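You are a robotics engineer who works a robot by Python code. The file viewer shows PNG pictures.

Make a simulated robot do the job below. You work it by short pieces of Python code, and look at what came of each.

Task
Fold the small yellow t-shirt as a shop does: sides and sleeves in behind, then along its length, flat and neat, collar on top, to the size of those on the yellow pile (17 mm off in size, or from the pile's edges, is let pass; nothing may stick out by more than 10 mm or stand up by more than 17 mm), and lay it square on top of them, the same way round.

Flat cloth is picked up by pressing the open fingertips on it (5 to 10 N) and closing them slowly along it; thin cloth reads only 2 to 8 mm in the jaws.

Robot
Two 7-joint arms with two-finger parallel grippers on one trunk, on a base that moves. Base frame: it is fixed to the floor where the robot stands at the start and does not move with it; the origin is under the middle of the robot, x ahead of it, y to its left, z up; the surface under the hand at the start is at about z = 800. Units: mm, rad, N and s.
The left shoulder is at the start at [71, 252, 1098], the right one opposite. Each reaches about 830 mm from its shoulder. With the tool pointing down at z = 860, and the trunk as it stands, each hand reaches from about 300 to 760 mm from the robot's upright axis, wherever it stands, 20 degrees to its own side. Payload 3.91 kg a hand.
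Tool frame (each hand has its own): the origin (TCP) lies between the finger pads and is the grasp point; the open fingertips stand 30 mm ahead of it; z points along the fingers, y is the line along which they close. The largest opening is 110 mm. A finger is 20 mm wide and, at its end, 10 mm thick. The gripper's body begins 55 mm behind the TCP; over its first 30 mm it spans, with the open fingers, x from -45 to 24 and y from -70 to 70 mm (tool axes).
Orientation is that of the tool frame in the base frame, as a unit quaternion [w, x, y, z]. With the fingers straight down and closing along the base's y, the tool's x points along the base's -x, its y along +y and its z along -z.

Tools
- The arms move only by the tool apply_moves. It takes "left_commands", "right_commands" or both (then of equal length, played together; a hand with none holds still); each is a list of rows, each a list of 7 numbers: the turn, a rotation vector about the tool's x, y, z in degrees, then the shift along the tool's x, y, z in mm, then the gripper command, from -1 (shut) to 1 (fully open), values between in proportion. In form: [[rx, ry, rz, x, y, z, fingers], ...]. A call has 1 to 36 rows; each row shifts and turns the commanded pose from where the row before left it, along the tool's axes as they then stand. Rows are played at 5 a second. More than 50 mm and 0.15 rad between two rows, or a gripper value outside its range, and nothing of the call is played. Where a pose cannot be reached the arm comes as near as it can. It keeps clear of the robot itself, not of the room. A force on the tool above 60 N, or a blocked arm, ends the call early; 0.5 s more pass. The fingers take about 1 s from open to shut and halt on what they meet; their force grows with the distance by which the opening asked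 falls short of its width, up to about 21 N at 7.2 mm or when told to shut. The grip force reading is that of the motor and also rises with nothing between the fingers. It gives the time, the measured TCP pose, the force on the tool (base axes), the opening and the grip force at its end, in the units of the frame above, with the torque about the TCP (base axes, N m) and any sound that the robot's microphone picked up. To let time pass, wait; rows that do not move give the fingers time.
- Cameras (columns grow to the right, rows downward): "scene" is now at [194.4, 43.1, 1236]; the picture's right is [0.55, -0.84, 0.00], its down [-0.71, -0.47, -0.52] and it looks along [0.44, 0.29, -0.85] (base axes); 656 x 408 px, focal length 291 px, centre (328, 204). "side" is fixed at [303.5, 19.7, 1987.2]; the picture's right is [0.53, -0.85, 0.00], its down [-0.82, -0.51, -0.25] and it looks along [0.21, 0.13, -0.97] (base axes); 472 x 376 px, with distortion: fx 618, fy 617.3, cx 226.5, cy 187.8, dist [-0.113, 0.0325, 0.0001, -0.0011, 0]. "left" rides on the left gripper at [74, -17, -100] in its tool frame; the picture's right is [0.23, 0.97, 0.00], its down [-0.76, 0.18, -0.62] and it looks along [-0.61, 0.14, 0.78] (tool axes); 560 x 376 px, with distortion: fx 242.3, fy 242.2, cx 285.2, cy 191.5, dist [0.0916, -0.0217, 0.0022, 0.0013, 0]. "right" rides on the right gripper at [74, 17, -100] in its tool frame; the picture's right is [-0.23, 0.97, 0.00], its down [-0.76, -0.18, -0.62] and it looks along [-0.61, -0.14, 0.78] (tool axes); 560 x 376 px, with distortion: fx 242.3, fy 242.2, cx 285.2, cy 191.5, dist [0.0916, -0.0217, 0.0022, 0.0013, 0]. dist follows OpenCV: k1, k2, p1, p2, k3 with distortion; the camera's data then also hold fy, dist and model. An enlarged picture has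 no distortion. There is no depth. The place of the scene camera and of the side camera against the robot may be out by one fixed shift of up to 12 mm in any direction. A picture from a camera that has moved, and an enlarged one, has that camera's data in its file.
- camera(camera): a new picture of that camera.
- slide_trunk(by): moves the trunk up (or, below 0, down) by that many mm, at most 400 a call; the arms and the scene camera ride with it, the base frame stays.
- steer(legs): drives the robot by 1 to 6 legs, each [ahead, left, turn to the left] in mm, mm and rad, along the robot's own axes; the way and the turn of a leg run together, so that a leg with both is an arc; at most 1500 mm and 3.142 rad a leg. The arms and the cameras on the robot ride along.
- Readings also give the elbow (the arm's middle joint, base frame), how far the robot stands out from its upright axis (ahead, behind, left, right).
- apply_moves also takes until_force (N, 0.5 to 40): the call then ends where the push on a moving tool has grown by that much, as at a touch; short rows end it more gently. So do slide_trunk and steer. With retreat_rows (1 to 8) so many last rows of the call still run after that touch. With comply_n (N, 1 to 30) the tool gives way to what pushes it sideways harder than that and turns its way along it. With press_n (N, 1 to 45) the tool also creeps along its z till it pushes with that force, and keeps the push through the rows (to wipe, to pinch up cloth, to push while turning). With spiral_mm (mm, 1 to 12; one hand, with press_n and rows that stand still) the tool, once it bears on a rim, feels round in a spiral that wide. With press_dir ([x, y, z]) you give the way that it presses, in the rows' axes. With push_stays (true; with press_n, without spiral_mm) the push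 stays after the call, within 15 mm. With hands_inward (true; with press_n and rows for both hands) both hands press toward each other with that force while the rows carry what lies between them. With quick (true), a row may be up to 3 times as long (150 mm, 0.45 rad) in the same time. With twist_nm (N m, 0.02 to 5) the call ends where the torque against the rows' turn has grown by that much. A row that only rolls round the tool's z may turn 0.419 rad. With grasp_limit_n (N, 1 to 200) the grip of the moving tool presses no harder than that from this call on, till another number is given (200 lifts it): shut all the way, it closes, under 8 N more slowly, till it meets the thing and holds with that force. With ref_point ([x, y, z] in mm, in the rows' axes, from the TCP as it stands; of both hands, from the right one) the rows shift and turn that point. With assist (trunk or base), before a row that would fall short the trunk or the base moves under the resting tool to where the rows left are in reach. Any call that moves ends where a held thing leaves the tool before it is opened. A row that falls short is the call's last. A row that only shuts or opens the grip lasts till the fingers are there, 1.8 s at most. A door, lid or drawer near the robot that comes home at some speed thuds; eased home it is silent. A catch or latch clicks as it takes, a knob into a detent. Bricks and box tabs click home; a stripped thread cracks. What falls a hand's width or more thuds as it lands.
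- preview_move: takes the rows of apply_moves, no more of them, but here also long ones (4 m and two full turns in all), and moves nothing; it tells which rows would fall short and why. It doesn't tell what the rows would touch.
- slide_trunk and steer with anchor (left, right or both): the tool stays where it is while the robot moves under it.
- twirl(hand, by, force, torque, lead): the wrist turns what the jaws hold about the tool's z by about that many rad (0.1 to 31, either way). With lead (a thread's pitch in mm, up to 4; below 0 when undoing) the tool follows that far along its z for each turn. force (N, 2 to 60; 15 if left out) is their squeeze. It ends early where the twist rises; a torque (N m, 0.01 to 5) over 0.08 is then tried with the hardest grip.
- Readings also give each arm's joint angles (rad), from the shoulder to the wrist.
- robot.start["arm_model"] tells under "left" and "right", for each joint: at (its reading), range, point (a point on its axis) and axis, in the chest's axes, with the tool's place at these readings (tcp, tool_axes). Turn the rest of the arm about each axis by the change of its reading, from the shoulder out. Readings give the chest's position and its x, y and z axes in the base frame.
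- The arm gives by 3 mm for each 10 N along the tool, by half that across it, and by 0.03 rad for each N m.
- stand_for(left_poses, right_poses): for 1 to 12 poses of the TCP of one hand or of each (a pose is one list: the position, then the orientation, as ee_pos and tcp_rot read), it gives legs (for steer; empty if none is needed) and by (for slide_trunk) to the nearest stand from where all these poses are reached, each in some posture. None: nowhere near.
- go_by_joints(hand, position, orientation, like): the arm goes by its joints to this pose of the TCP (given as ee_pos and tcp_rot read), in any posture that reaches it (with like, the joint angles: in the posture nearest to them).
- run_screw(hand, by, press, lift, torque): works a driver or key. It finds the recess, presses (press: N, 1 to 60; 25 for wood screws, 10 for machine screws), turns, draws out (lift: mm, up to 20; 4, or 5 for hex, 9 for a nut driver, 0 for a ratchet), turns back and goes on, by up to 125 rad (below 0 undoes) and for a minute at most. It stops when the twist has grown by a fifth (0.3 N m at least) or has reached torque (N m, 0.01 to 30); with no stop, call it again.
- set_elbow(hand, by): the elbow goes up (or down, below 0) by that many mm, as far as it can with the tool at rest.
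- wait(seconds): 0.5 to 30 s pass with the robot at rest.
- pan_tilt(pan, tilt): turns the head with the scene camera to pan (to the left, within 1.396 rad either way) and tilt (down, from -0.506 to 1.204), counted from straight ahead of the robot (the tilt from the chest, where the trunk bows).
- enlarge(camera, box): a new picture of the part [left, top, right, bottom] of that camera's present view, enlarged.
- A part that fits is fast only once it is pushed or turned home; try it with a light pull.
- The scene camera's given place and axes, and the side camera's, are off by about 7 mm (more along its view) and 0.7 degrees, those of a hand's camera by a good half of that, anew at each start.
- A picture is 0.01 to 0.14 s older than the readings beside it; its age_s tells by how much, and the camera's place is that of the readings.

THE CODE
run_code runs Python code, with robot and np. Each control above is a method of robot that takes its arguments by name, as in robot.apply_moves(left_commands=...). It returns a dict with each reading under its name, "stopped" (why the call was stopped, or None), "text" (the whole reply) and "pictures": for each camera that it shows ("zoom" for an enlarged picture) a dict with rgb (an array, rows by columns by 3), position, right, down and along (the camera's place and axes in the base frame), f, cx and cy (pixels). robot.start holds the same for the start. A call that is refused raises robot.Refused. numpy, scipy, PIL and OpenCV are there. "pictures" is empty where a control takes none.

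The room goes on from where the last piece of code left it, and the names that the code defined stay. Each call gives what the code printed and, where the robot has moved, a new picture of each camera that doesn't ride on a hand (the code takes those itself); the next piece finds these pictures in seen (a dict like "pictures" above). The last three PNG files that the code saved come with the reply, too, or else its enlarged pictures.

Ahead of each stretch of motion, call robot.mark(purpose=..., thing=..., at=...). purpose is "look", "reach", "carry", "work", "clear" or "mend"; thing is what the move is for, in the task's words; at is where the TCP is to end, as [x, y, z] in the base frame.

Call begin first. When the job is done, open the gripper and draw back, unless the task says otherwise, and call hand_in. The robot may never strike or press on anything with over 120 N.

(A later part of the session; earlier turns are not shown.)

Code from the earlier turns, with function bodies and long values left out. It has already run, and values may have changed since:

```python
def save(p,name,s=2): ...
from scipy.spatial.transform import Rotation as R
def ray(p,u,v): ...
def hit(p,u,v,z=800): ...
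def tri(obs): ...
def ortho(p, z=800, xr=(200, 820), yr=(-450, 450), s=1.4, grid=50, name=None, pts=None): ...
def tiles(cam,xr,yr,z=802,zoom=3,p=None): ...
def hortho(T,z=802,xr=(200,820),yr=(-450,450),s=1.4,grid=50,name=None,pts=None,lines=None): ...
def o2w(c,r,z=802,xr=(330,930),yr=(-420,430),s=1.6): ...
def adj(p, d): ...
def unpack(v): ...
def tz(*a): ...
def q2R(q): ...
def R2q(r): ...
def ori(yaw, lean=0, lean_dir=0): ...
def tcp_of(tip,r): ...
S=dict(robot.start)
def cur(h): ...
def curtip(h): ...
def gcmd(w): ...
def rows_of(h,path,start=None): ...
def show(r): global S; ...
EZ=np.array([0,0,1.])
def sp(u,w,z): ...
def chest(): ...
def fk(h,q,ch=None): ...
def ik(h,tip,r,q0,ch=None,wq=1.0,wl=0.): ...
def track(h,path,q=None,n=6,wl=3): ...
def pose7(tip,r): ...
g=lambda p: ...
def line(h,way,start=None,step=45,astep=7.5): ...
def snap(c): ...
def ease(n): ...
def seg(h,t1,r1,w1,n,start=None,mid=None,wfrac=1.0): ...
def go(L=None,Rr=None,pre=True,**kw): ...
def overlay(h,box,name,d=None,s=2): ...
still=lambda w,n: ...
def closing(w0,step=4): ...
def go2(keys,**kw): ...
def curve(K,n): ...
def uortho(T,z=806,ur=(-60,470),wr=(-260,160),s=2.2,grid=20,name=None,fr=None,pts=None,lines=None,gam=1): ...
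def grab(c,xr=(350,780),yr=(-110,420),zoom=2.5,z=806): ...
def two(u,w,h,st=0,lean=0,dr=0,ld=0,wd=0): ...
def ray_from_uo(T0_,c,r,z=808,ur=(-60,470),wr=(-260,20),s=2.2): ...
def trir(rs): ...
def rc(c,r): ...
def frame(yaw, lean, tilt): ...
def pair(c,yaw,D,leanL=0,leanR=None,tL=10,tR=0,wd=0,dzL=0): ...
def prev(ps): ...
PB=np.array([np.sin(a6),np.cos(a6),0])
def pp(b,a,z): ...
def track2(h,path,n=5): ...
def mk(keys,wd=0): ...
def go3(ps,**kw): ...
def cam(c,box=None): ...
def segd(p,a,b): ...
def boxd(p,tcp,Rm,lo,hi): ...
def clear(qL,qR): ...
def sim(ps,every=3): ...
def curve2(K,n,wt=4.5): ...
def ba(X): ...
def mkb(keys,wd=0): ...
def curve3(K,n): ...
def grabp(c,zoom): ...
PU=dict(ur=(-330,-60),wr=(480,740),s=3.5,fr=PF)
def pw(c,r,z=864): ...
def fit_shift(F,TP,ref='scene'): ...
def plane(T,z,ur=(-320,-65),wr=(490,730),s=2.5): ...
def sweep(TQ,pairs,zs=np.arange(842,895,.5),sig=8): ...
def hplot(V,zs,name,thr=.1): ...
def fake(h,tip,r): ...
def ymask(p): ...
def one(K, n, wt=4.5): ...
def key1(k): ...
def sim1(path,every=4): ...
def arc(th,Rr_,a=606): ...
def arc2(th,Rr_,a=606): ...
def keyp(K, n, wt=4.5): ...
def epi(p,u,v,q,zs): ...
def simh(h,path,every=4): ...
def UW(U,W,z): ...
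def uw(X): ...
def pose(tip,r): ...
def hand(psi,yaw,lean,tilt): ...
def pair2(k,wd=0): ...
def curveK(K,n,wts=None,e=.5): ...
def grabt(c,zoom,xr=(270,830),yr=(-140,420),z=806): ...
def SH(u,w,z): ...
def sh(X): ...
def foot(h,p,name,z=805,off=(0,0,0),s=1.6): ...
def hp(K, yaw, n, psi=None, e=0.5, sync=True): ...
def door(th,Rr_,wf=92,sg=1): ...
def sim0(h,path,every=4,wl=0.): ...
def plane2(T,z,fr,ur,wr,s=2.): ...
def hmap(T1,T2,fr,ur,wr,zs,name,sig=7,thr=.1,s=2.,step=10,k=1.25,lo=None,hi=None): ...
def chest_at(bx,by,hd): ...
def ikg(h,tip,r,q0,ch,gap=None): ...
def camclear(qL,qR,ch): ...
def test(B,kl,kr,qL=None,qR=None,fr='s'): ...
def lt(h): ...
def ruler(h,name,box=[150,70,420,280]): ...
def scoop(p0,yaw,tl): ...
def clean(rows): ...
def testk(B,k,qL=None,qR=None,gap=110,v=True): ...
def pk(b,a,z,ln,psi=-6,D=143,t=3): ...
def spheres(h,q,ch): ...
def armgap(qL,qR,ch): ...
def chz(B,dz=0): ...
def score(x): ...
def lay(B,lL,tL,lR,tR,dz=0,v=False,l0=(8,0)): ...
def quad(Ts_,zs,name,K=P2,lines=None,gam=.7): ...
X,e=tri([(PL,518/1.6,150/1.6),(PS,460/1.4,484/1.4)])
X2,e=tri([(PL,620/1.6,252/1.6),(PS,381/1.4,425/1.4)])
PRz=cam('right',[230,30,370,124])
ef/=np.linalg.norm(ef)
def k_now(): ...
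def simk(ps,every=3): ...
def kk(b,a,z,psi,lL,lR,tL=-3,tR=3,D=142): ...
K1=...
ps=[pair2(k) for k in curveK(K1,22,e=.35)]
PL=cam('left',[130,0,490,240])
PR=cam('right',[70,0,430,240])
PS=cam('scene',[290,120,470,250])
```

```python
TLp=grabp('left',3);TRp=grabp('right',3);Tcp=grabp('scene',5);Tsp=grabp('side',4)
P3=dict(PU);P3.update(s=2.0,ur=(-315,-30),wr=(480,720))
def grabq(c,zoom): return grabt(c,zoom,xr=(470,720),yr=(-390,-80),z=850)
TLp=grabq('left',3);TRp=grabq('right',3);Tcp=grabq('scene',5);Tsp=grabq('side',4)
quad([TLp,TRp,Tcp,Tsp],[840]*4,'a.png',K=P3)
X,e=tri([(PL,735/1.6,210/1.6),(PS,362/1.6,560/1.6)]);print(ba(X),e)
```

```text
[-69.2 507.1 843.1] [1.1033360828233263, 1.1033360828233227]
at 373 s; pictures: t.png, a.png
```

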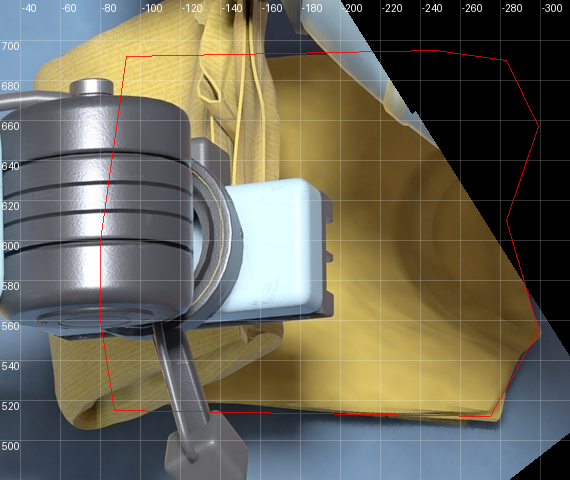

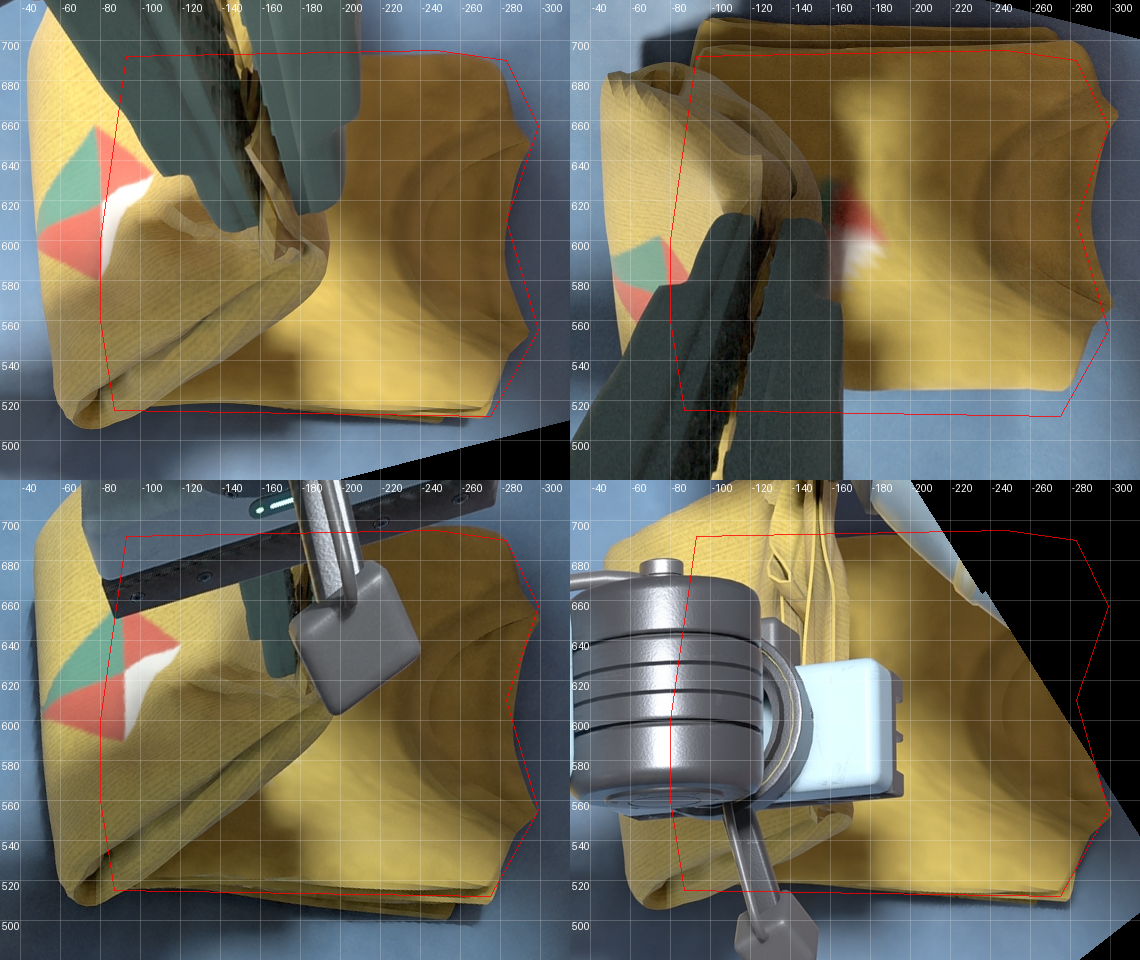

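```python
K1=[k_now(),kk(-162,616,984,-7.5,26,11,-6,4),kk(-191,617,961,-8.5,28,15,-9,5),kk(-213,612,929,-9,30,18,-12,5.5)]
ps=[pair2(k) for k in curveK(K1,14,e=.35)]
simk(ps,4);r=go3(ps)
print(k_now().round(1),ba(curtip('left')),ba(curtip('right')),armgap(np.array(S['left_joint angles']),np.array(S['right_joint angles']),None))
TLp=grabq('left',3);TRp=grabq('right',3);Tcp=grabq('scene',5);Tsp=grabq('side',4)
quad([TLp,TRp,Tcp,Tsp],[845]*4,'a.png',K=P3)
PR=cam('right',[40,0,480,290]);save(g(PR),'b.png',1.6)
PS=cam('scene',[290,120,470,250]);save(g(PS),'c.png',1.6)
```

```text
3 [-157.   615.3  984. ] e 0.0 0.0 arm 23 wall 70 (10, 7) [ 1.35  0.03 -1.3   1.51  1.07 -1.33  1.54] [ 1.73  0.12 -1.76  0.85 -1.57  1.58  0.59]
7 [-186.5  617.1  966. ] e 0.0 0.0 arm 19 wall 72 (10, 6) [ 1.33 -0.03 -1.35  1.43  1.01 -1.24  1.54] [ 1.71  0.12 -1.82  0.78 -1.58  1.58  0.55]
11 [-207.   614.3  940. ] e 0.0 0.0 arm 20 wall 73 (10, 6) [ 1.3  -0.07 -1.4   1.37  0.93 -1.14  1.57] [ 1.67  0.11 -1.86  0.74 -1.61  1.55  0.54]
13 [-213.  612.  929.] e 0.0 0.0 arm 23 wall 72 (10, 6) [ 1.28 -0.08 -1.42  1.36  0.89 -1.11  1.59] [ 1.66  0.12 -1.87  0.74 -1.62  1.54  0.54]
t 376.7 stopped None
left tip [ 516.7 -265.   929. ] F [0.6, -0.2, -0.3] w 6.8 gf 13.2 q [1.251, -0.082, -1.381, 1.358, 0.86, -1.138, 1.567] elbow [481.9, 157.0, 1099.1]
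right tip [ 657.6 -286.7  929. ] F [-0.9, -0.7, 0.8] w 4.6 gf 21.2 q [1.641, 0.117, -1.812, 0.728, -1.674, 1.564, 0.532] elbow [396.8, -294.0, 1207.9]
[ 587.1 -275.9  929.    -8.7  142.6   29.5   17.8  -11.9    5.6] [-209.6  541.5  929. ] [-216.4  684.   929. ] (np.float64(22.0821927778764), (10, 6), np.float64(71.8577483627061))
at 377 s; pictures: scene, side, a.png, b.png, c.png
```

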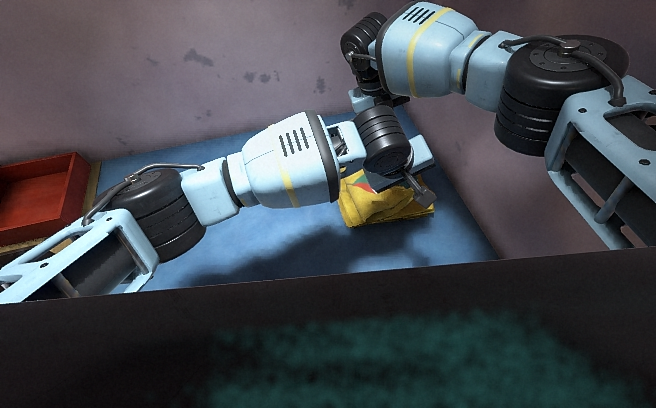

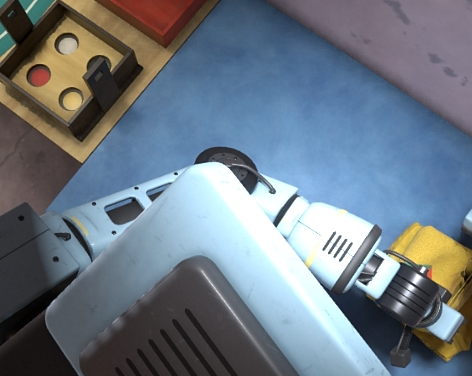

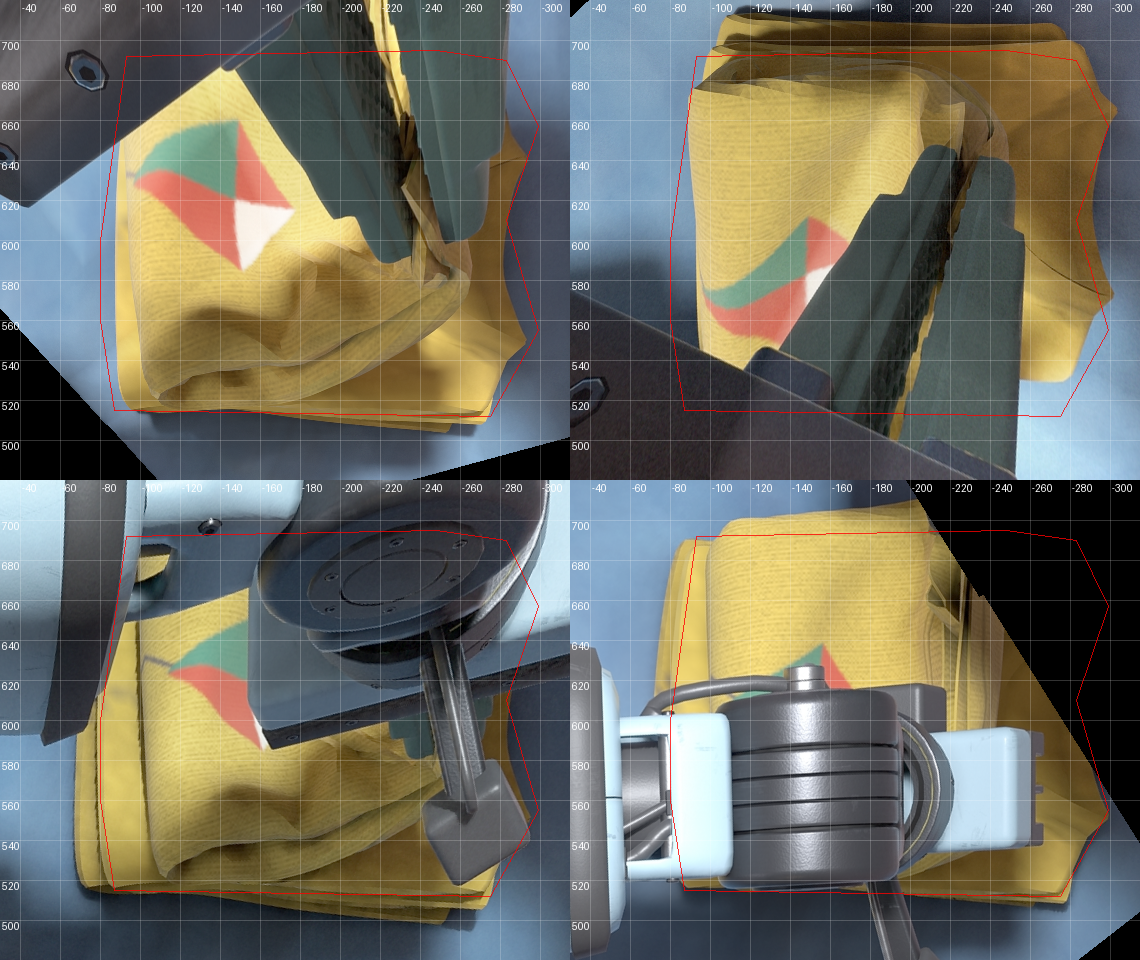

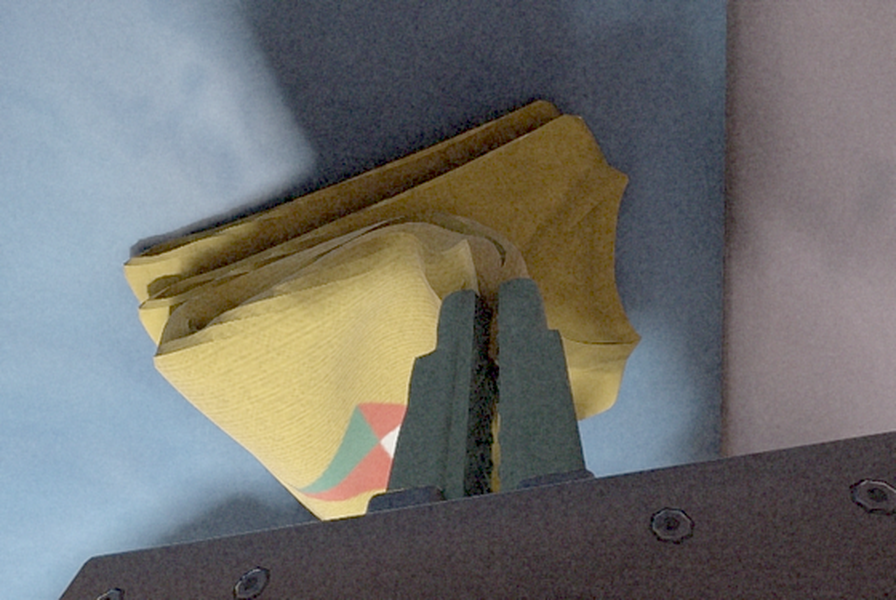

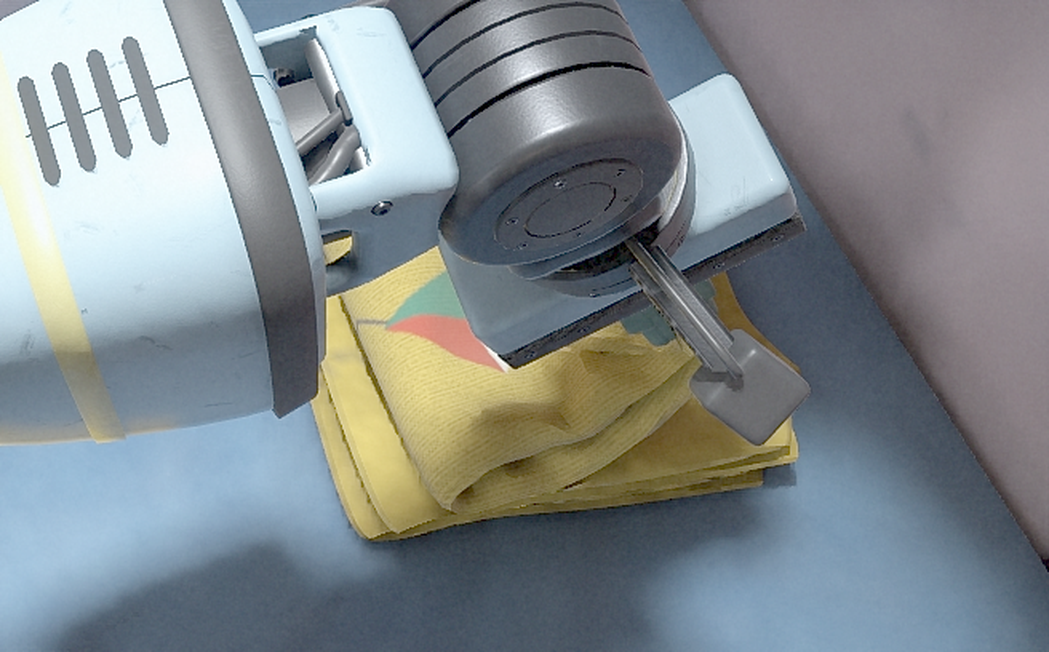

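```python
K1=[k_now(),kk(-172,614,972,-8,27,13,-8,5),kk(-118,616,1028,-7,23,6,-4,3.5),kk(-62,617,1038,-6.5,21,1),kk(-31,617,1012,-6.5,21,-2),kk(-40,617,988,-6.5,22,-2),kk(-78,617,982,-6.5,23,2),kk(-122,616,974,-7,25,7,-5,4),kk(-152,612,944,-7,27,12,-8,4.5)]
ps=[pair2(k) for k in curveK(K1,34,e=.3)]
simk(ps,4)
robot.mark(purpose='mend',thing='folded small yellow t-shirt, which slid too far: laying it again from the pile\'s edge',at=[float(x) for x in tcp_of(pp(-207,533,866),hand(-6,0,30,-12))])
r=go3(ps)
print(k_now().round(1),ba(curtip('left')),ba(curtip('right')),armgap(np.array(S['left_joint angles']),np.array(S['right_joint angles']),None))
TLp=grabq('left',3);TRp=grabq('right',3);Tcp=grabq('scene',5);Tsp=grabq('side',4)
quad([TLp,TRp,Tcp,Tsp],[845]*4,'a.png',K=P3)
PR=cam('right',[40,0,480,290]);save(g(PR),'b.png',1.6)
PS=cam('scene',[290,120,470,250]);save(g(PS),'c.png',1.6)
```

```text
3 [-188.   613.5  955.2] e 0.0 0.0 arm 23 wall 71 (10, 6) [ 1.31 -0.03 -1.35  1.44  0.96 -1.22  1.56] [ 1.69  0.12 -1.79  0.79 -1.62  1.58  0.56]
7 [-158.4  614.5  988.4] e 0.0 0.0 arm 25 wall 73 (10, 7) [ 1.37  0.04 -1.32  1.52  1.07 -1.32  1.56] [ 1.74  0.11 -1.77  0.83 -1.55  1.6   0.59]
11 [-125.   615.8 1024.8] e 0.0 0.0 arm 25 wall 78 (10, 7) [ 1.44  0.1  -1.28  1.59  1.19 -1.42  1.56] [ 1.8   0.1  -1.75  0.86 -1.47  1.6   0.61]
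15 [ -75.3  616.9 1037.2] e 0.0 0.0 arm 28 wall 102 (14, 7) [ 1.47  0.23 -1.27  1.71  1.28 -1.46  1.57] [ 1.82  0.03 -1.73  0.82 -1.41  1.58  0.63]
19 [ -31.2  617.  1014. ] e 0.0 0.0 arm 38 wall 127 (14, 7) [ 1.44  0.36 -1.3   1.82  1.28 -1.42  1.56] [ 1.77 -0.05 -1.72  0.76 -1.38  1.51  0.64]
23 [-60.  617.1 984.1] e 0.0 0.0 arm 40 wall 110 (14, 7) [ 1.4   0.3  -1.35  1.75  1.22 -1.34  1.55] [ 1.74  0.   -1.75  0.79 -1.41  1.48  0.62]
27 [-108.7  616.6  977.4] e 0.0 0.0 arm 34 wall 92 (10, 7) [ 1.4   0.18 -1.38  1.63  1.17 -1.29  1.56] [ 1.74  0.06 -1.8   0.81 -1.45  1.51  0.6 ]
31 [-141.3  614.   959.3] e 0.0 0.0 arm 30 wall 85 (10, 7) [ 1.37  0.1  -1.41  1.56  1.08 -1.22  1.6 ] [ 1.73  0.08 -1.85  0.81 -1.49  1.51  0.59]
33 [-152.  612.  944.] e 0.0 0.0 arm 30 wall 85 (10, 7) [ 1.35  0.08 -1.44  1.54  1.02 -1.18  1.62] [ 1.7   0.08 -1.87  0.8  -1.52  1.51  0.59]
t 383.9 stopped None
left tip [ 521.8 -206.3  943.8] F [0.6, 0.4, -0.3] w 6.8 gf 13.9 q [1.257, 0.059, -1.328, 1.538, 0.949, -1.269, 1.559] elbow [500.0, 201.1, 1100.0]
right tip [ 663.  -224.1  944.1] F [-0.6, -0.2, 0.5] w 4.6 gf 20.5 q [1.658, 0.087, -1.752, 0.805, -1.635, 1.557, 0.597] elbow [401.0, -283.8, 1216.0]
[ 592.4 -215.2  944.    -7.2  142.3   26.5   12.    -8.     4.4] [-150.6  540.6  943.8] [-153.6  682.8  944.1] (np.float64(28.59205101717879), (10, 7), np.float64(81.93961467011445))
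at 384 s; pictures: scene, side, a.png, b.png, c.png
```

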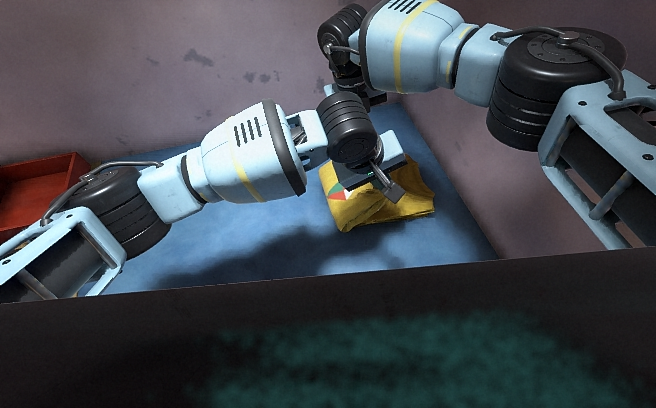

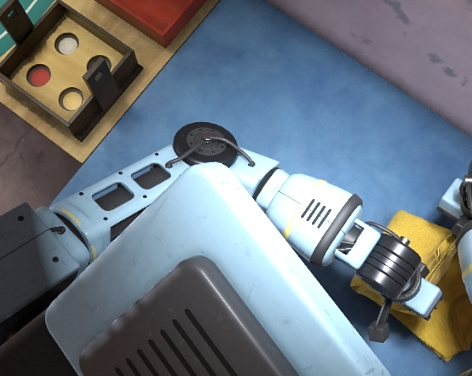

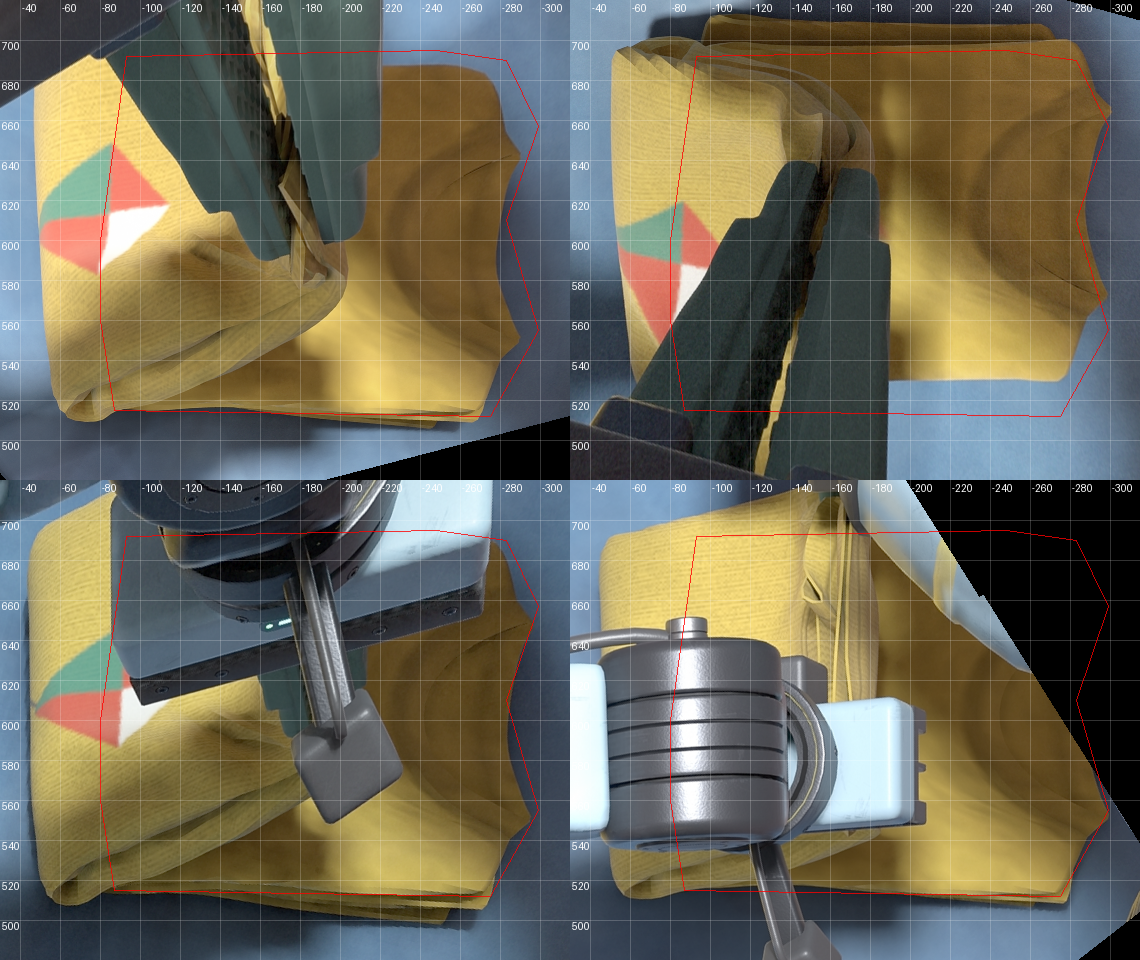

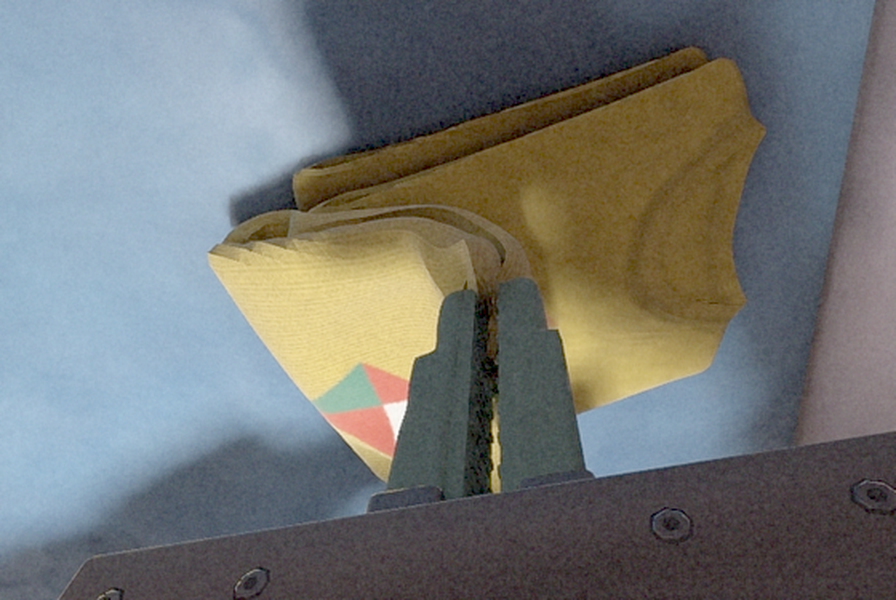

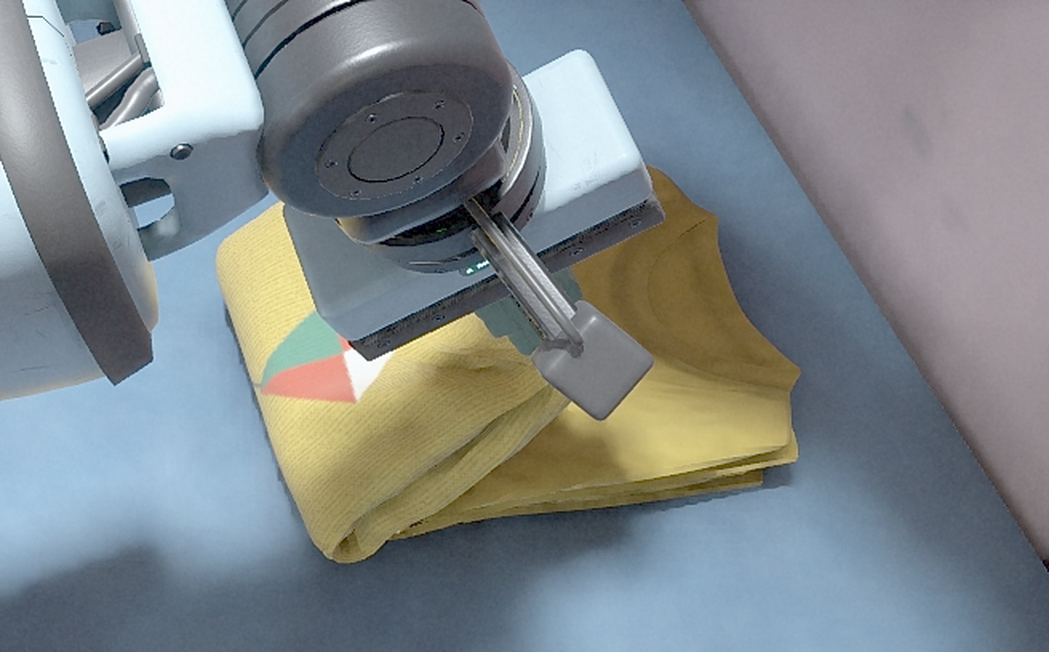

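```python
K1=[k_now(),kk(-178,612,917,-7,28,15,-10,5),kk(-199,609,890,-6.5,29,17,-11,5),kk(-212,606,870,-6,30,18,-12,5.5)]
ps=[pair2(k) for k in curveK(K1,11,e=.4)]
simk(ps,4)
robot.mark(purpose='carry',thing='folded small yellow t-shirt, laying it on the yellow pile',at=[float(x) for x in tcp_of(ps[-1][0][0],ps[-1][0][1])])
r=go3(ps)
print(k_now().round(1),ba(curtip('left')),ba(curtip('right')),armgap(np.array(S['left_joint angles']),np.array(S['right_joint angles']),None))
TLp=grabq('left',3);TRp=grabq('right',3);Tcp=grabq('scene',5);Tsp=grabq('side',4)
quad([TLp,TRp,Tcp,Tsp],[848]*4,'a.png',K=P3)
PR=cam('right');save(g(PR),'b.png',1.8)
PL=cam('left');save(g(PL),'c.png',1.8)
```

```text
3 [-174.7  612.1  920.7] e 0.0 0.0 arm 24 wall 84 (10, 6) [ 1.23  0.   -1.37  1.45  0.88 -1.2   1.58] [ 1.63  0.08 -1.8   0.75 -1.65  1.53  0.56]
7 [-199.8  608.9  888.9] e 0.0 0.0 arm 21 wall 80 (10, 6) [ 1.19 -0.07 -1.42  1.34  0.81 -1.1   1.6 ] [ 1.58  0.09 -1.83  0.72 -1.69  1.49  0.53]
10 [-212.  606.  870.] e 0.0 0.0 arm 21 wall 82 (10, 6) [ 1.17 -0.11 -1.44  1.27  0.76 -1.04  1.62] [ 1.54  0.09 -1.84  0.68 -1.71  1.47  0.51]
t 386.4 stopped None
left tip [ 510.3 -267.1  870.7] F [0.9, 0.5, 0.8] w 7.0 gf 13.5 q [1.147, -0.108, -1.422, 1.276, 0.735, -1.051, 1.618] elbow [460.9, 154.1, 1070.2]
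right tip [ 651.1 -281.2  870.7] F [-0.2, -0.4, 1.5] w 4.6 gf 21.3 q [1.543, 0.087, -1.836, 0.679, -1.717, 1.468, 0.506] elbow [394.1, -282.9, 1176.1]
[ 580.7 -274.2  870.7   -5.7  141.5   29.7   17.9  -12.3    5.5] [-212.3  535.4  870.7] [-211.6  676.9  870.7] (np.float64(22.165529308664986), (10, 6), np.float64(82.7776913330679))
at 386 s; pictures: scene, side, a.png, b.png, c.png
```

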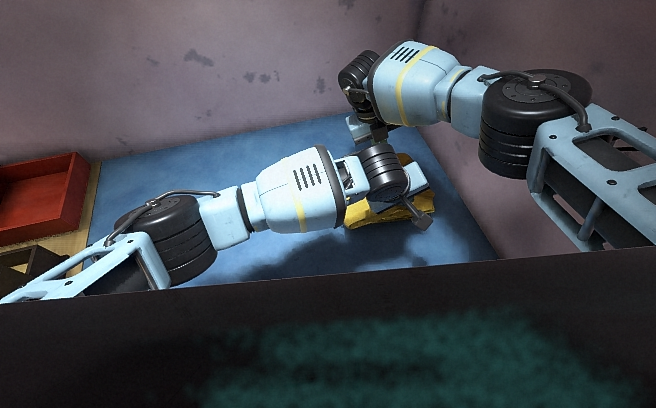

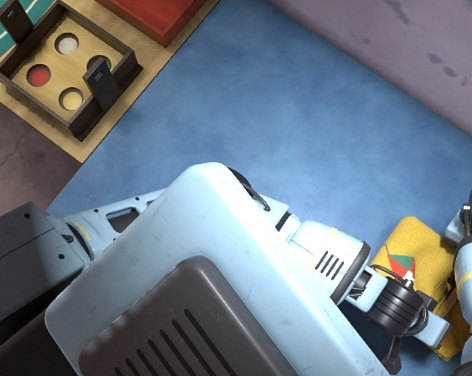

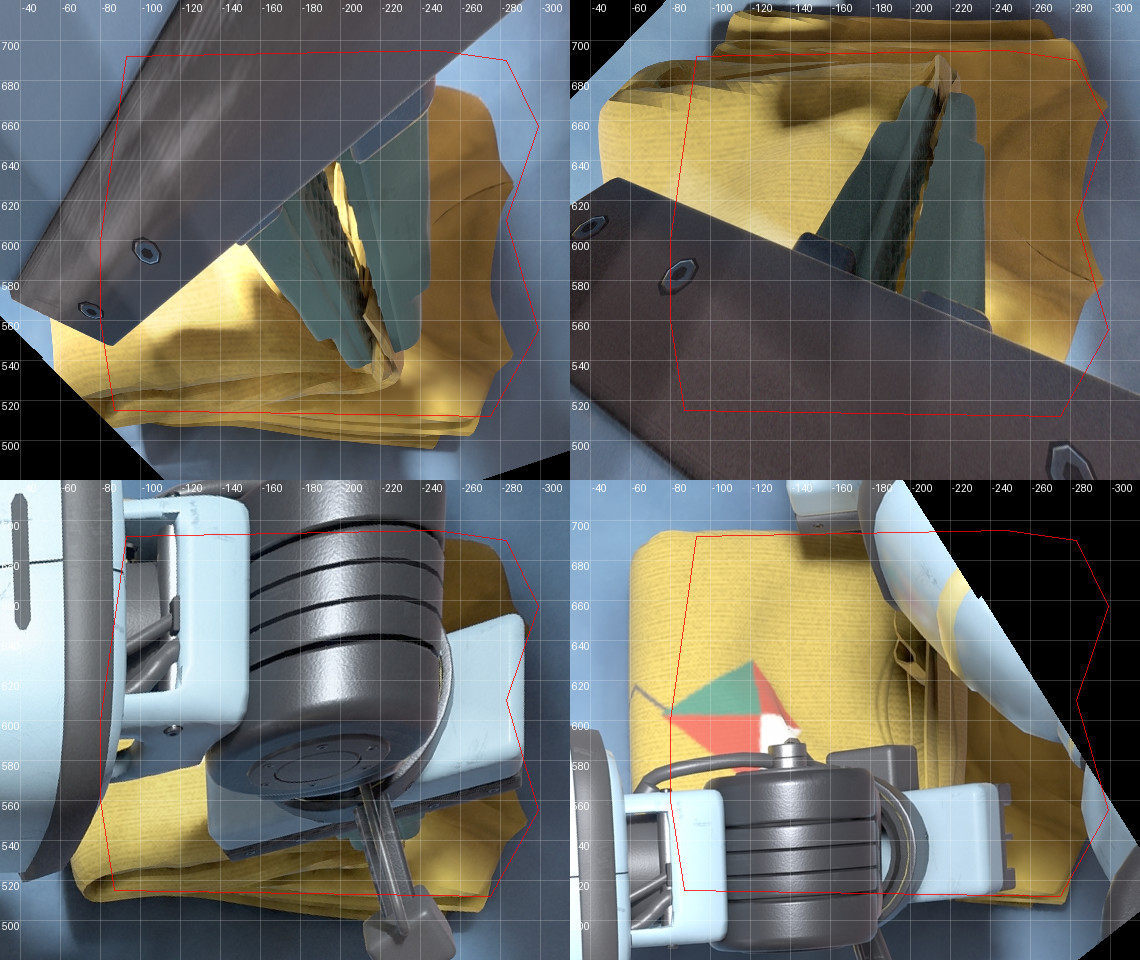

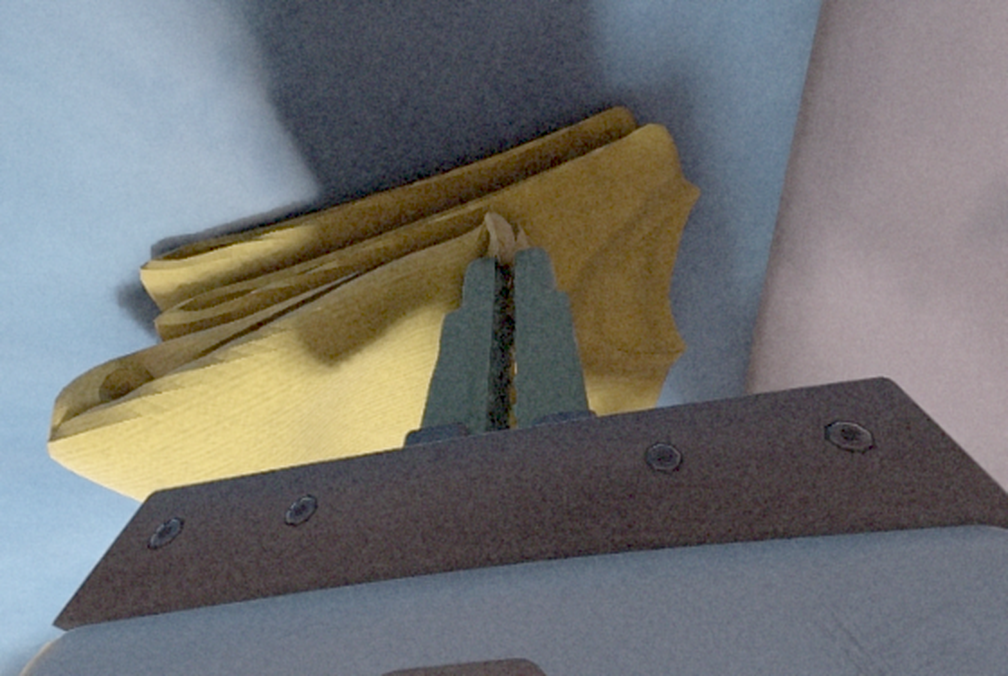

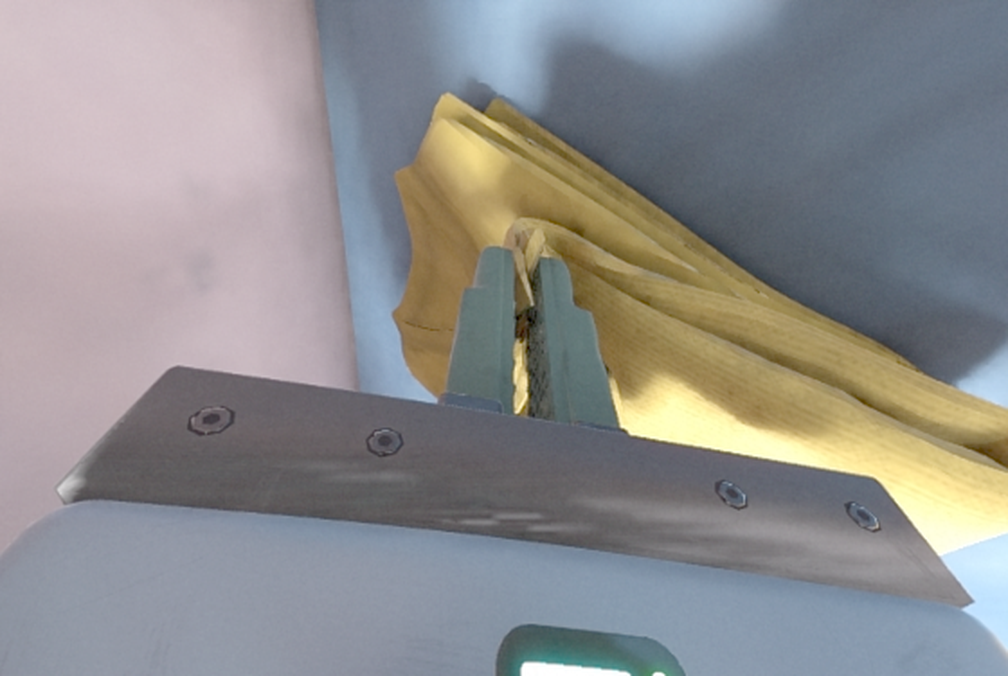

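```python
def openfix(h,w1,n,dz=0):
    # open while the finger on the fold side (+b) stays where it is
    t,rr=curtip(h),cur(h)[1];y=rr.apply([0,1,0]);y=-y if y@PB>0 else y;w0=S[h+'_width']
    return [(t+y*(w-w0)/2+dz*a*EZ,rr,w) for a,w in zip(ease(n),np.maximum(w0+(w1-w0)*ease(n),13))]
Lp,Rp=openfix('left',64,9),openfix('right',64,9)
simk(list(zip(Lp,Rp)),9)
robot.mark(purpose='clear',thing='folded small yellow t-shirt: let the hem drop on the pile',at=[float(x) for x in tcp_of(Lp[-1][0],Lp[-1][1])])
r=go(Lp,Rp)
print(ba(curtip('left')),ba(curtip('right')))
TLp=grabq('left',3);TRp=grabq('right',3);Tcp=grabq('scene',5);Tsp=grabq('side',4)
quad([TLp,TRp,Tcp,Tsp],[848]*4,'a.png',K=P3)
PR=cam('right',[140,40,440,240]);save(g(PR),'b.png',1.8)
PL=cam('left',[140,40,440,240]);save(g(PL),'c.png',1.8)
```

```text
8 [-238.4  606.2  882.5] e 0.0 0.0 arm 19 wall 60 (10, 6) [ 1.2  -0.18 -1.45  1.19  0.78 -1.04  1.63] [ 1.56  0.16 -1.82  0.73 -1.73  1.47  0.49]
t 388.7 stopped None
left tip [ 507.8 -291.6  884.2] F [0.1, 0.1, 0.1] w 64.0 gf 0.0 q [1.169, -0.188, -1.401, 1.185, 0.754, -1.059, 1.593] elbow [453.0, 129.0, 1080.0]
right tip [ 648.1 -309.3  879.7] F [0.2, -0.9, 0.6] w 63.7 gf 0.0 q [1.564, 0.154, -1.834, 0.724, -1.717, 1.468, 0.482] elbow [388.9, -304.9, 1183.0]
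[-236.9  535.5  884.2] [-239.9  676.9  879.7]
at 389 s; pictures: scene, side, a.png, b.png, c.png
```

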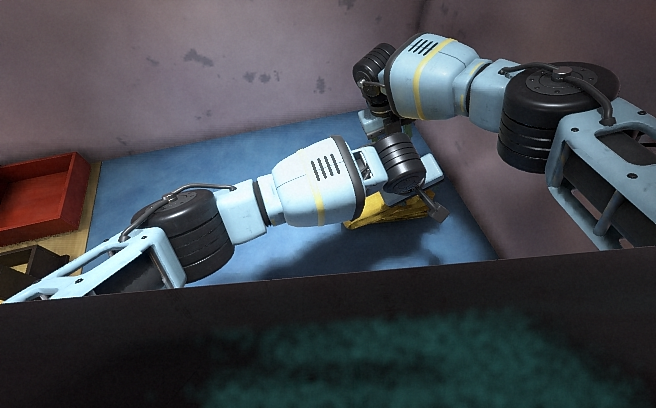

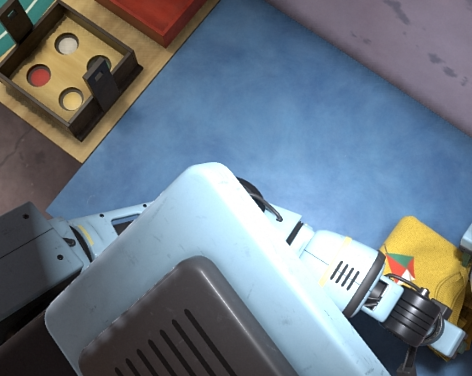

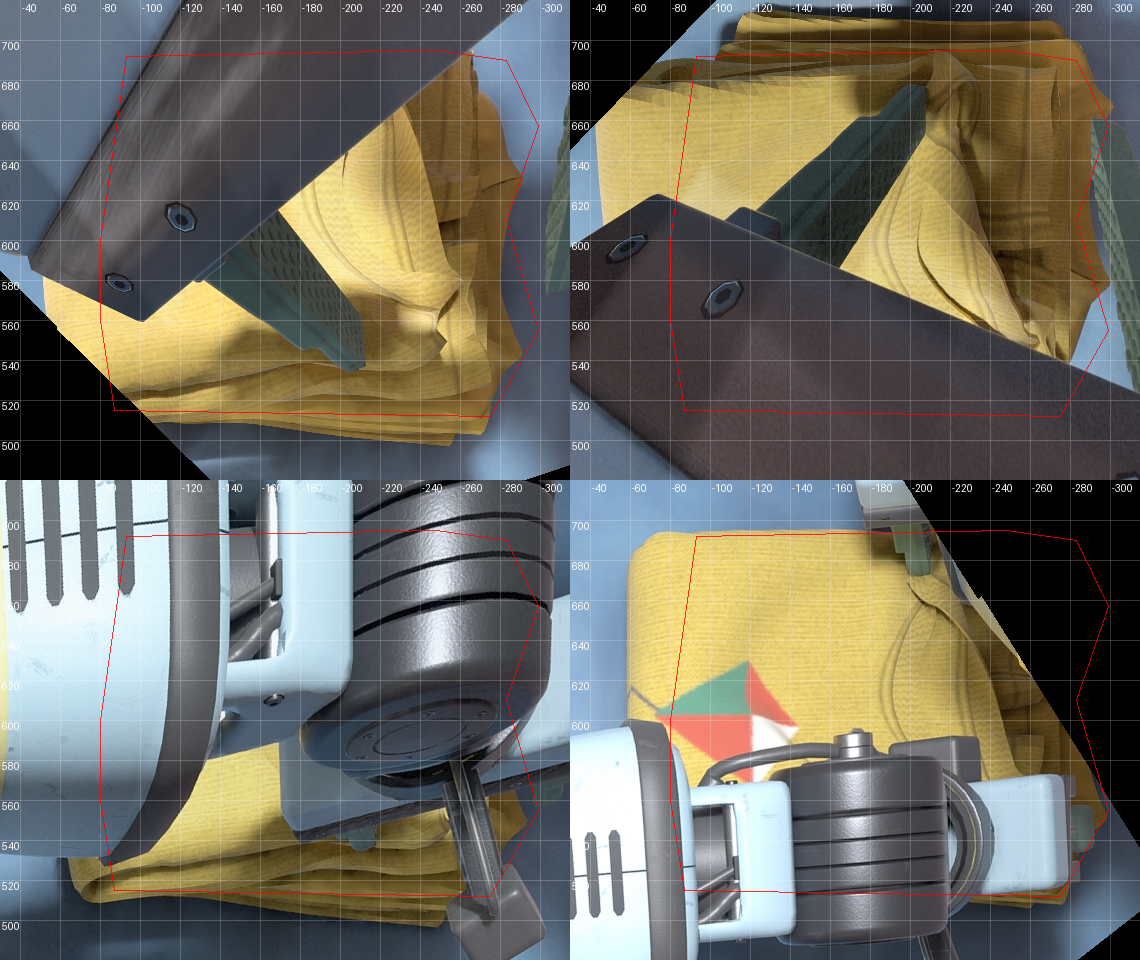

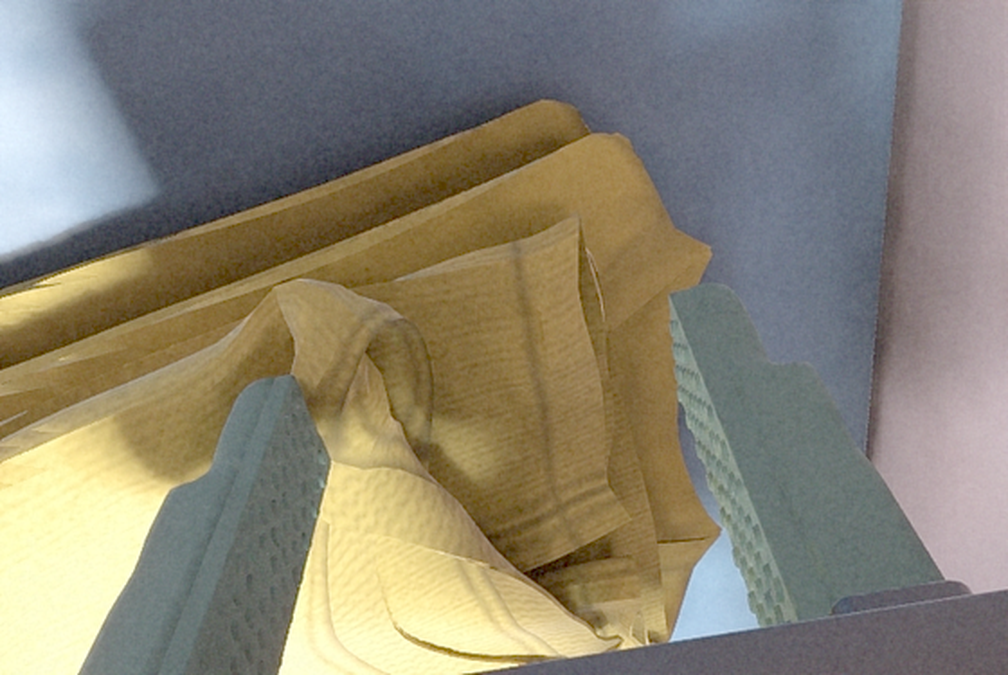

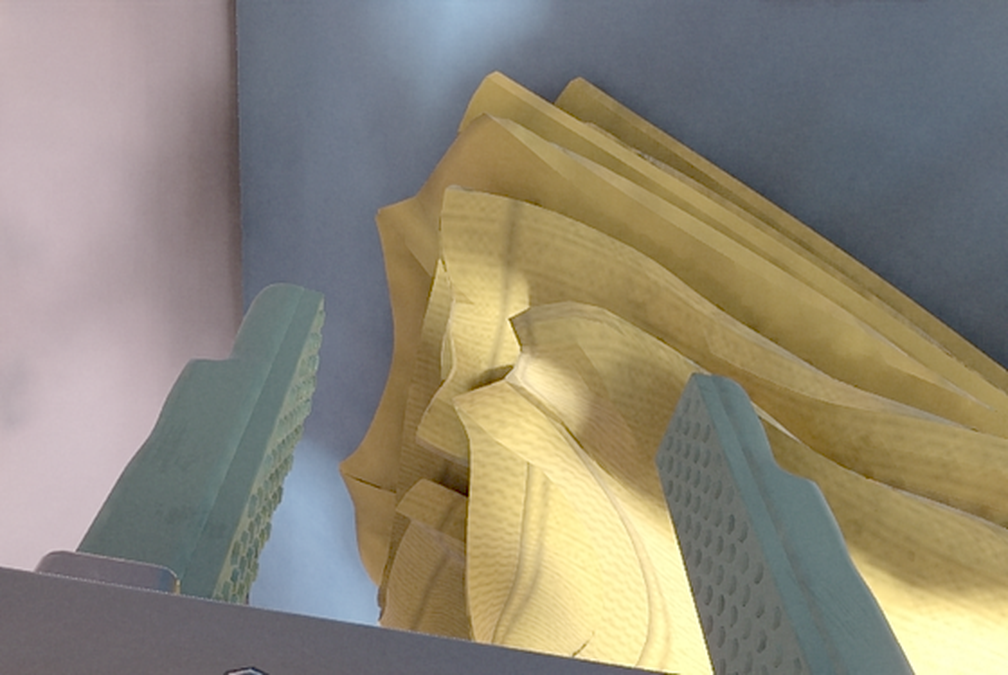

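```python
PRz=cam('right',[195,110,315,230]);save(g(PRz),'a.png',2.2)
PSd=cam('side',[412,245,472,325]);save(g(PSd),'b.png',2.4)
PLz=cam('left',[240,110,380,240]);save(g(PLz),'c.png',2.2)
print(PRz['rgb'].shape,PSd['rgb'].shape,PLz['rgb'].shape,ba(PRz['position']),ba(PLz['position']))
```

```text
(375, 560, 3) (376, 472, 3) (375, 560, 3) [-220.3  762.3 1000.6] [-199.3  437.4  989.3]
at 389 s; pictures: a.png, b.png, c.png
```

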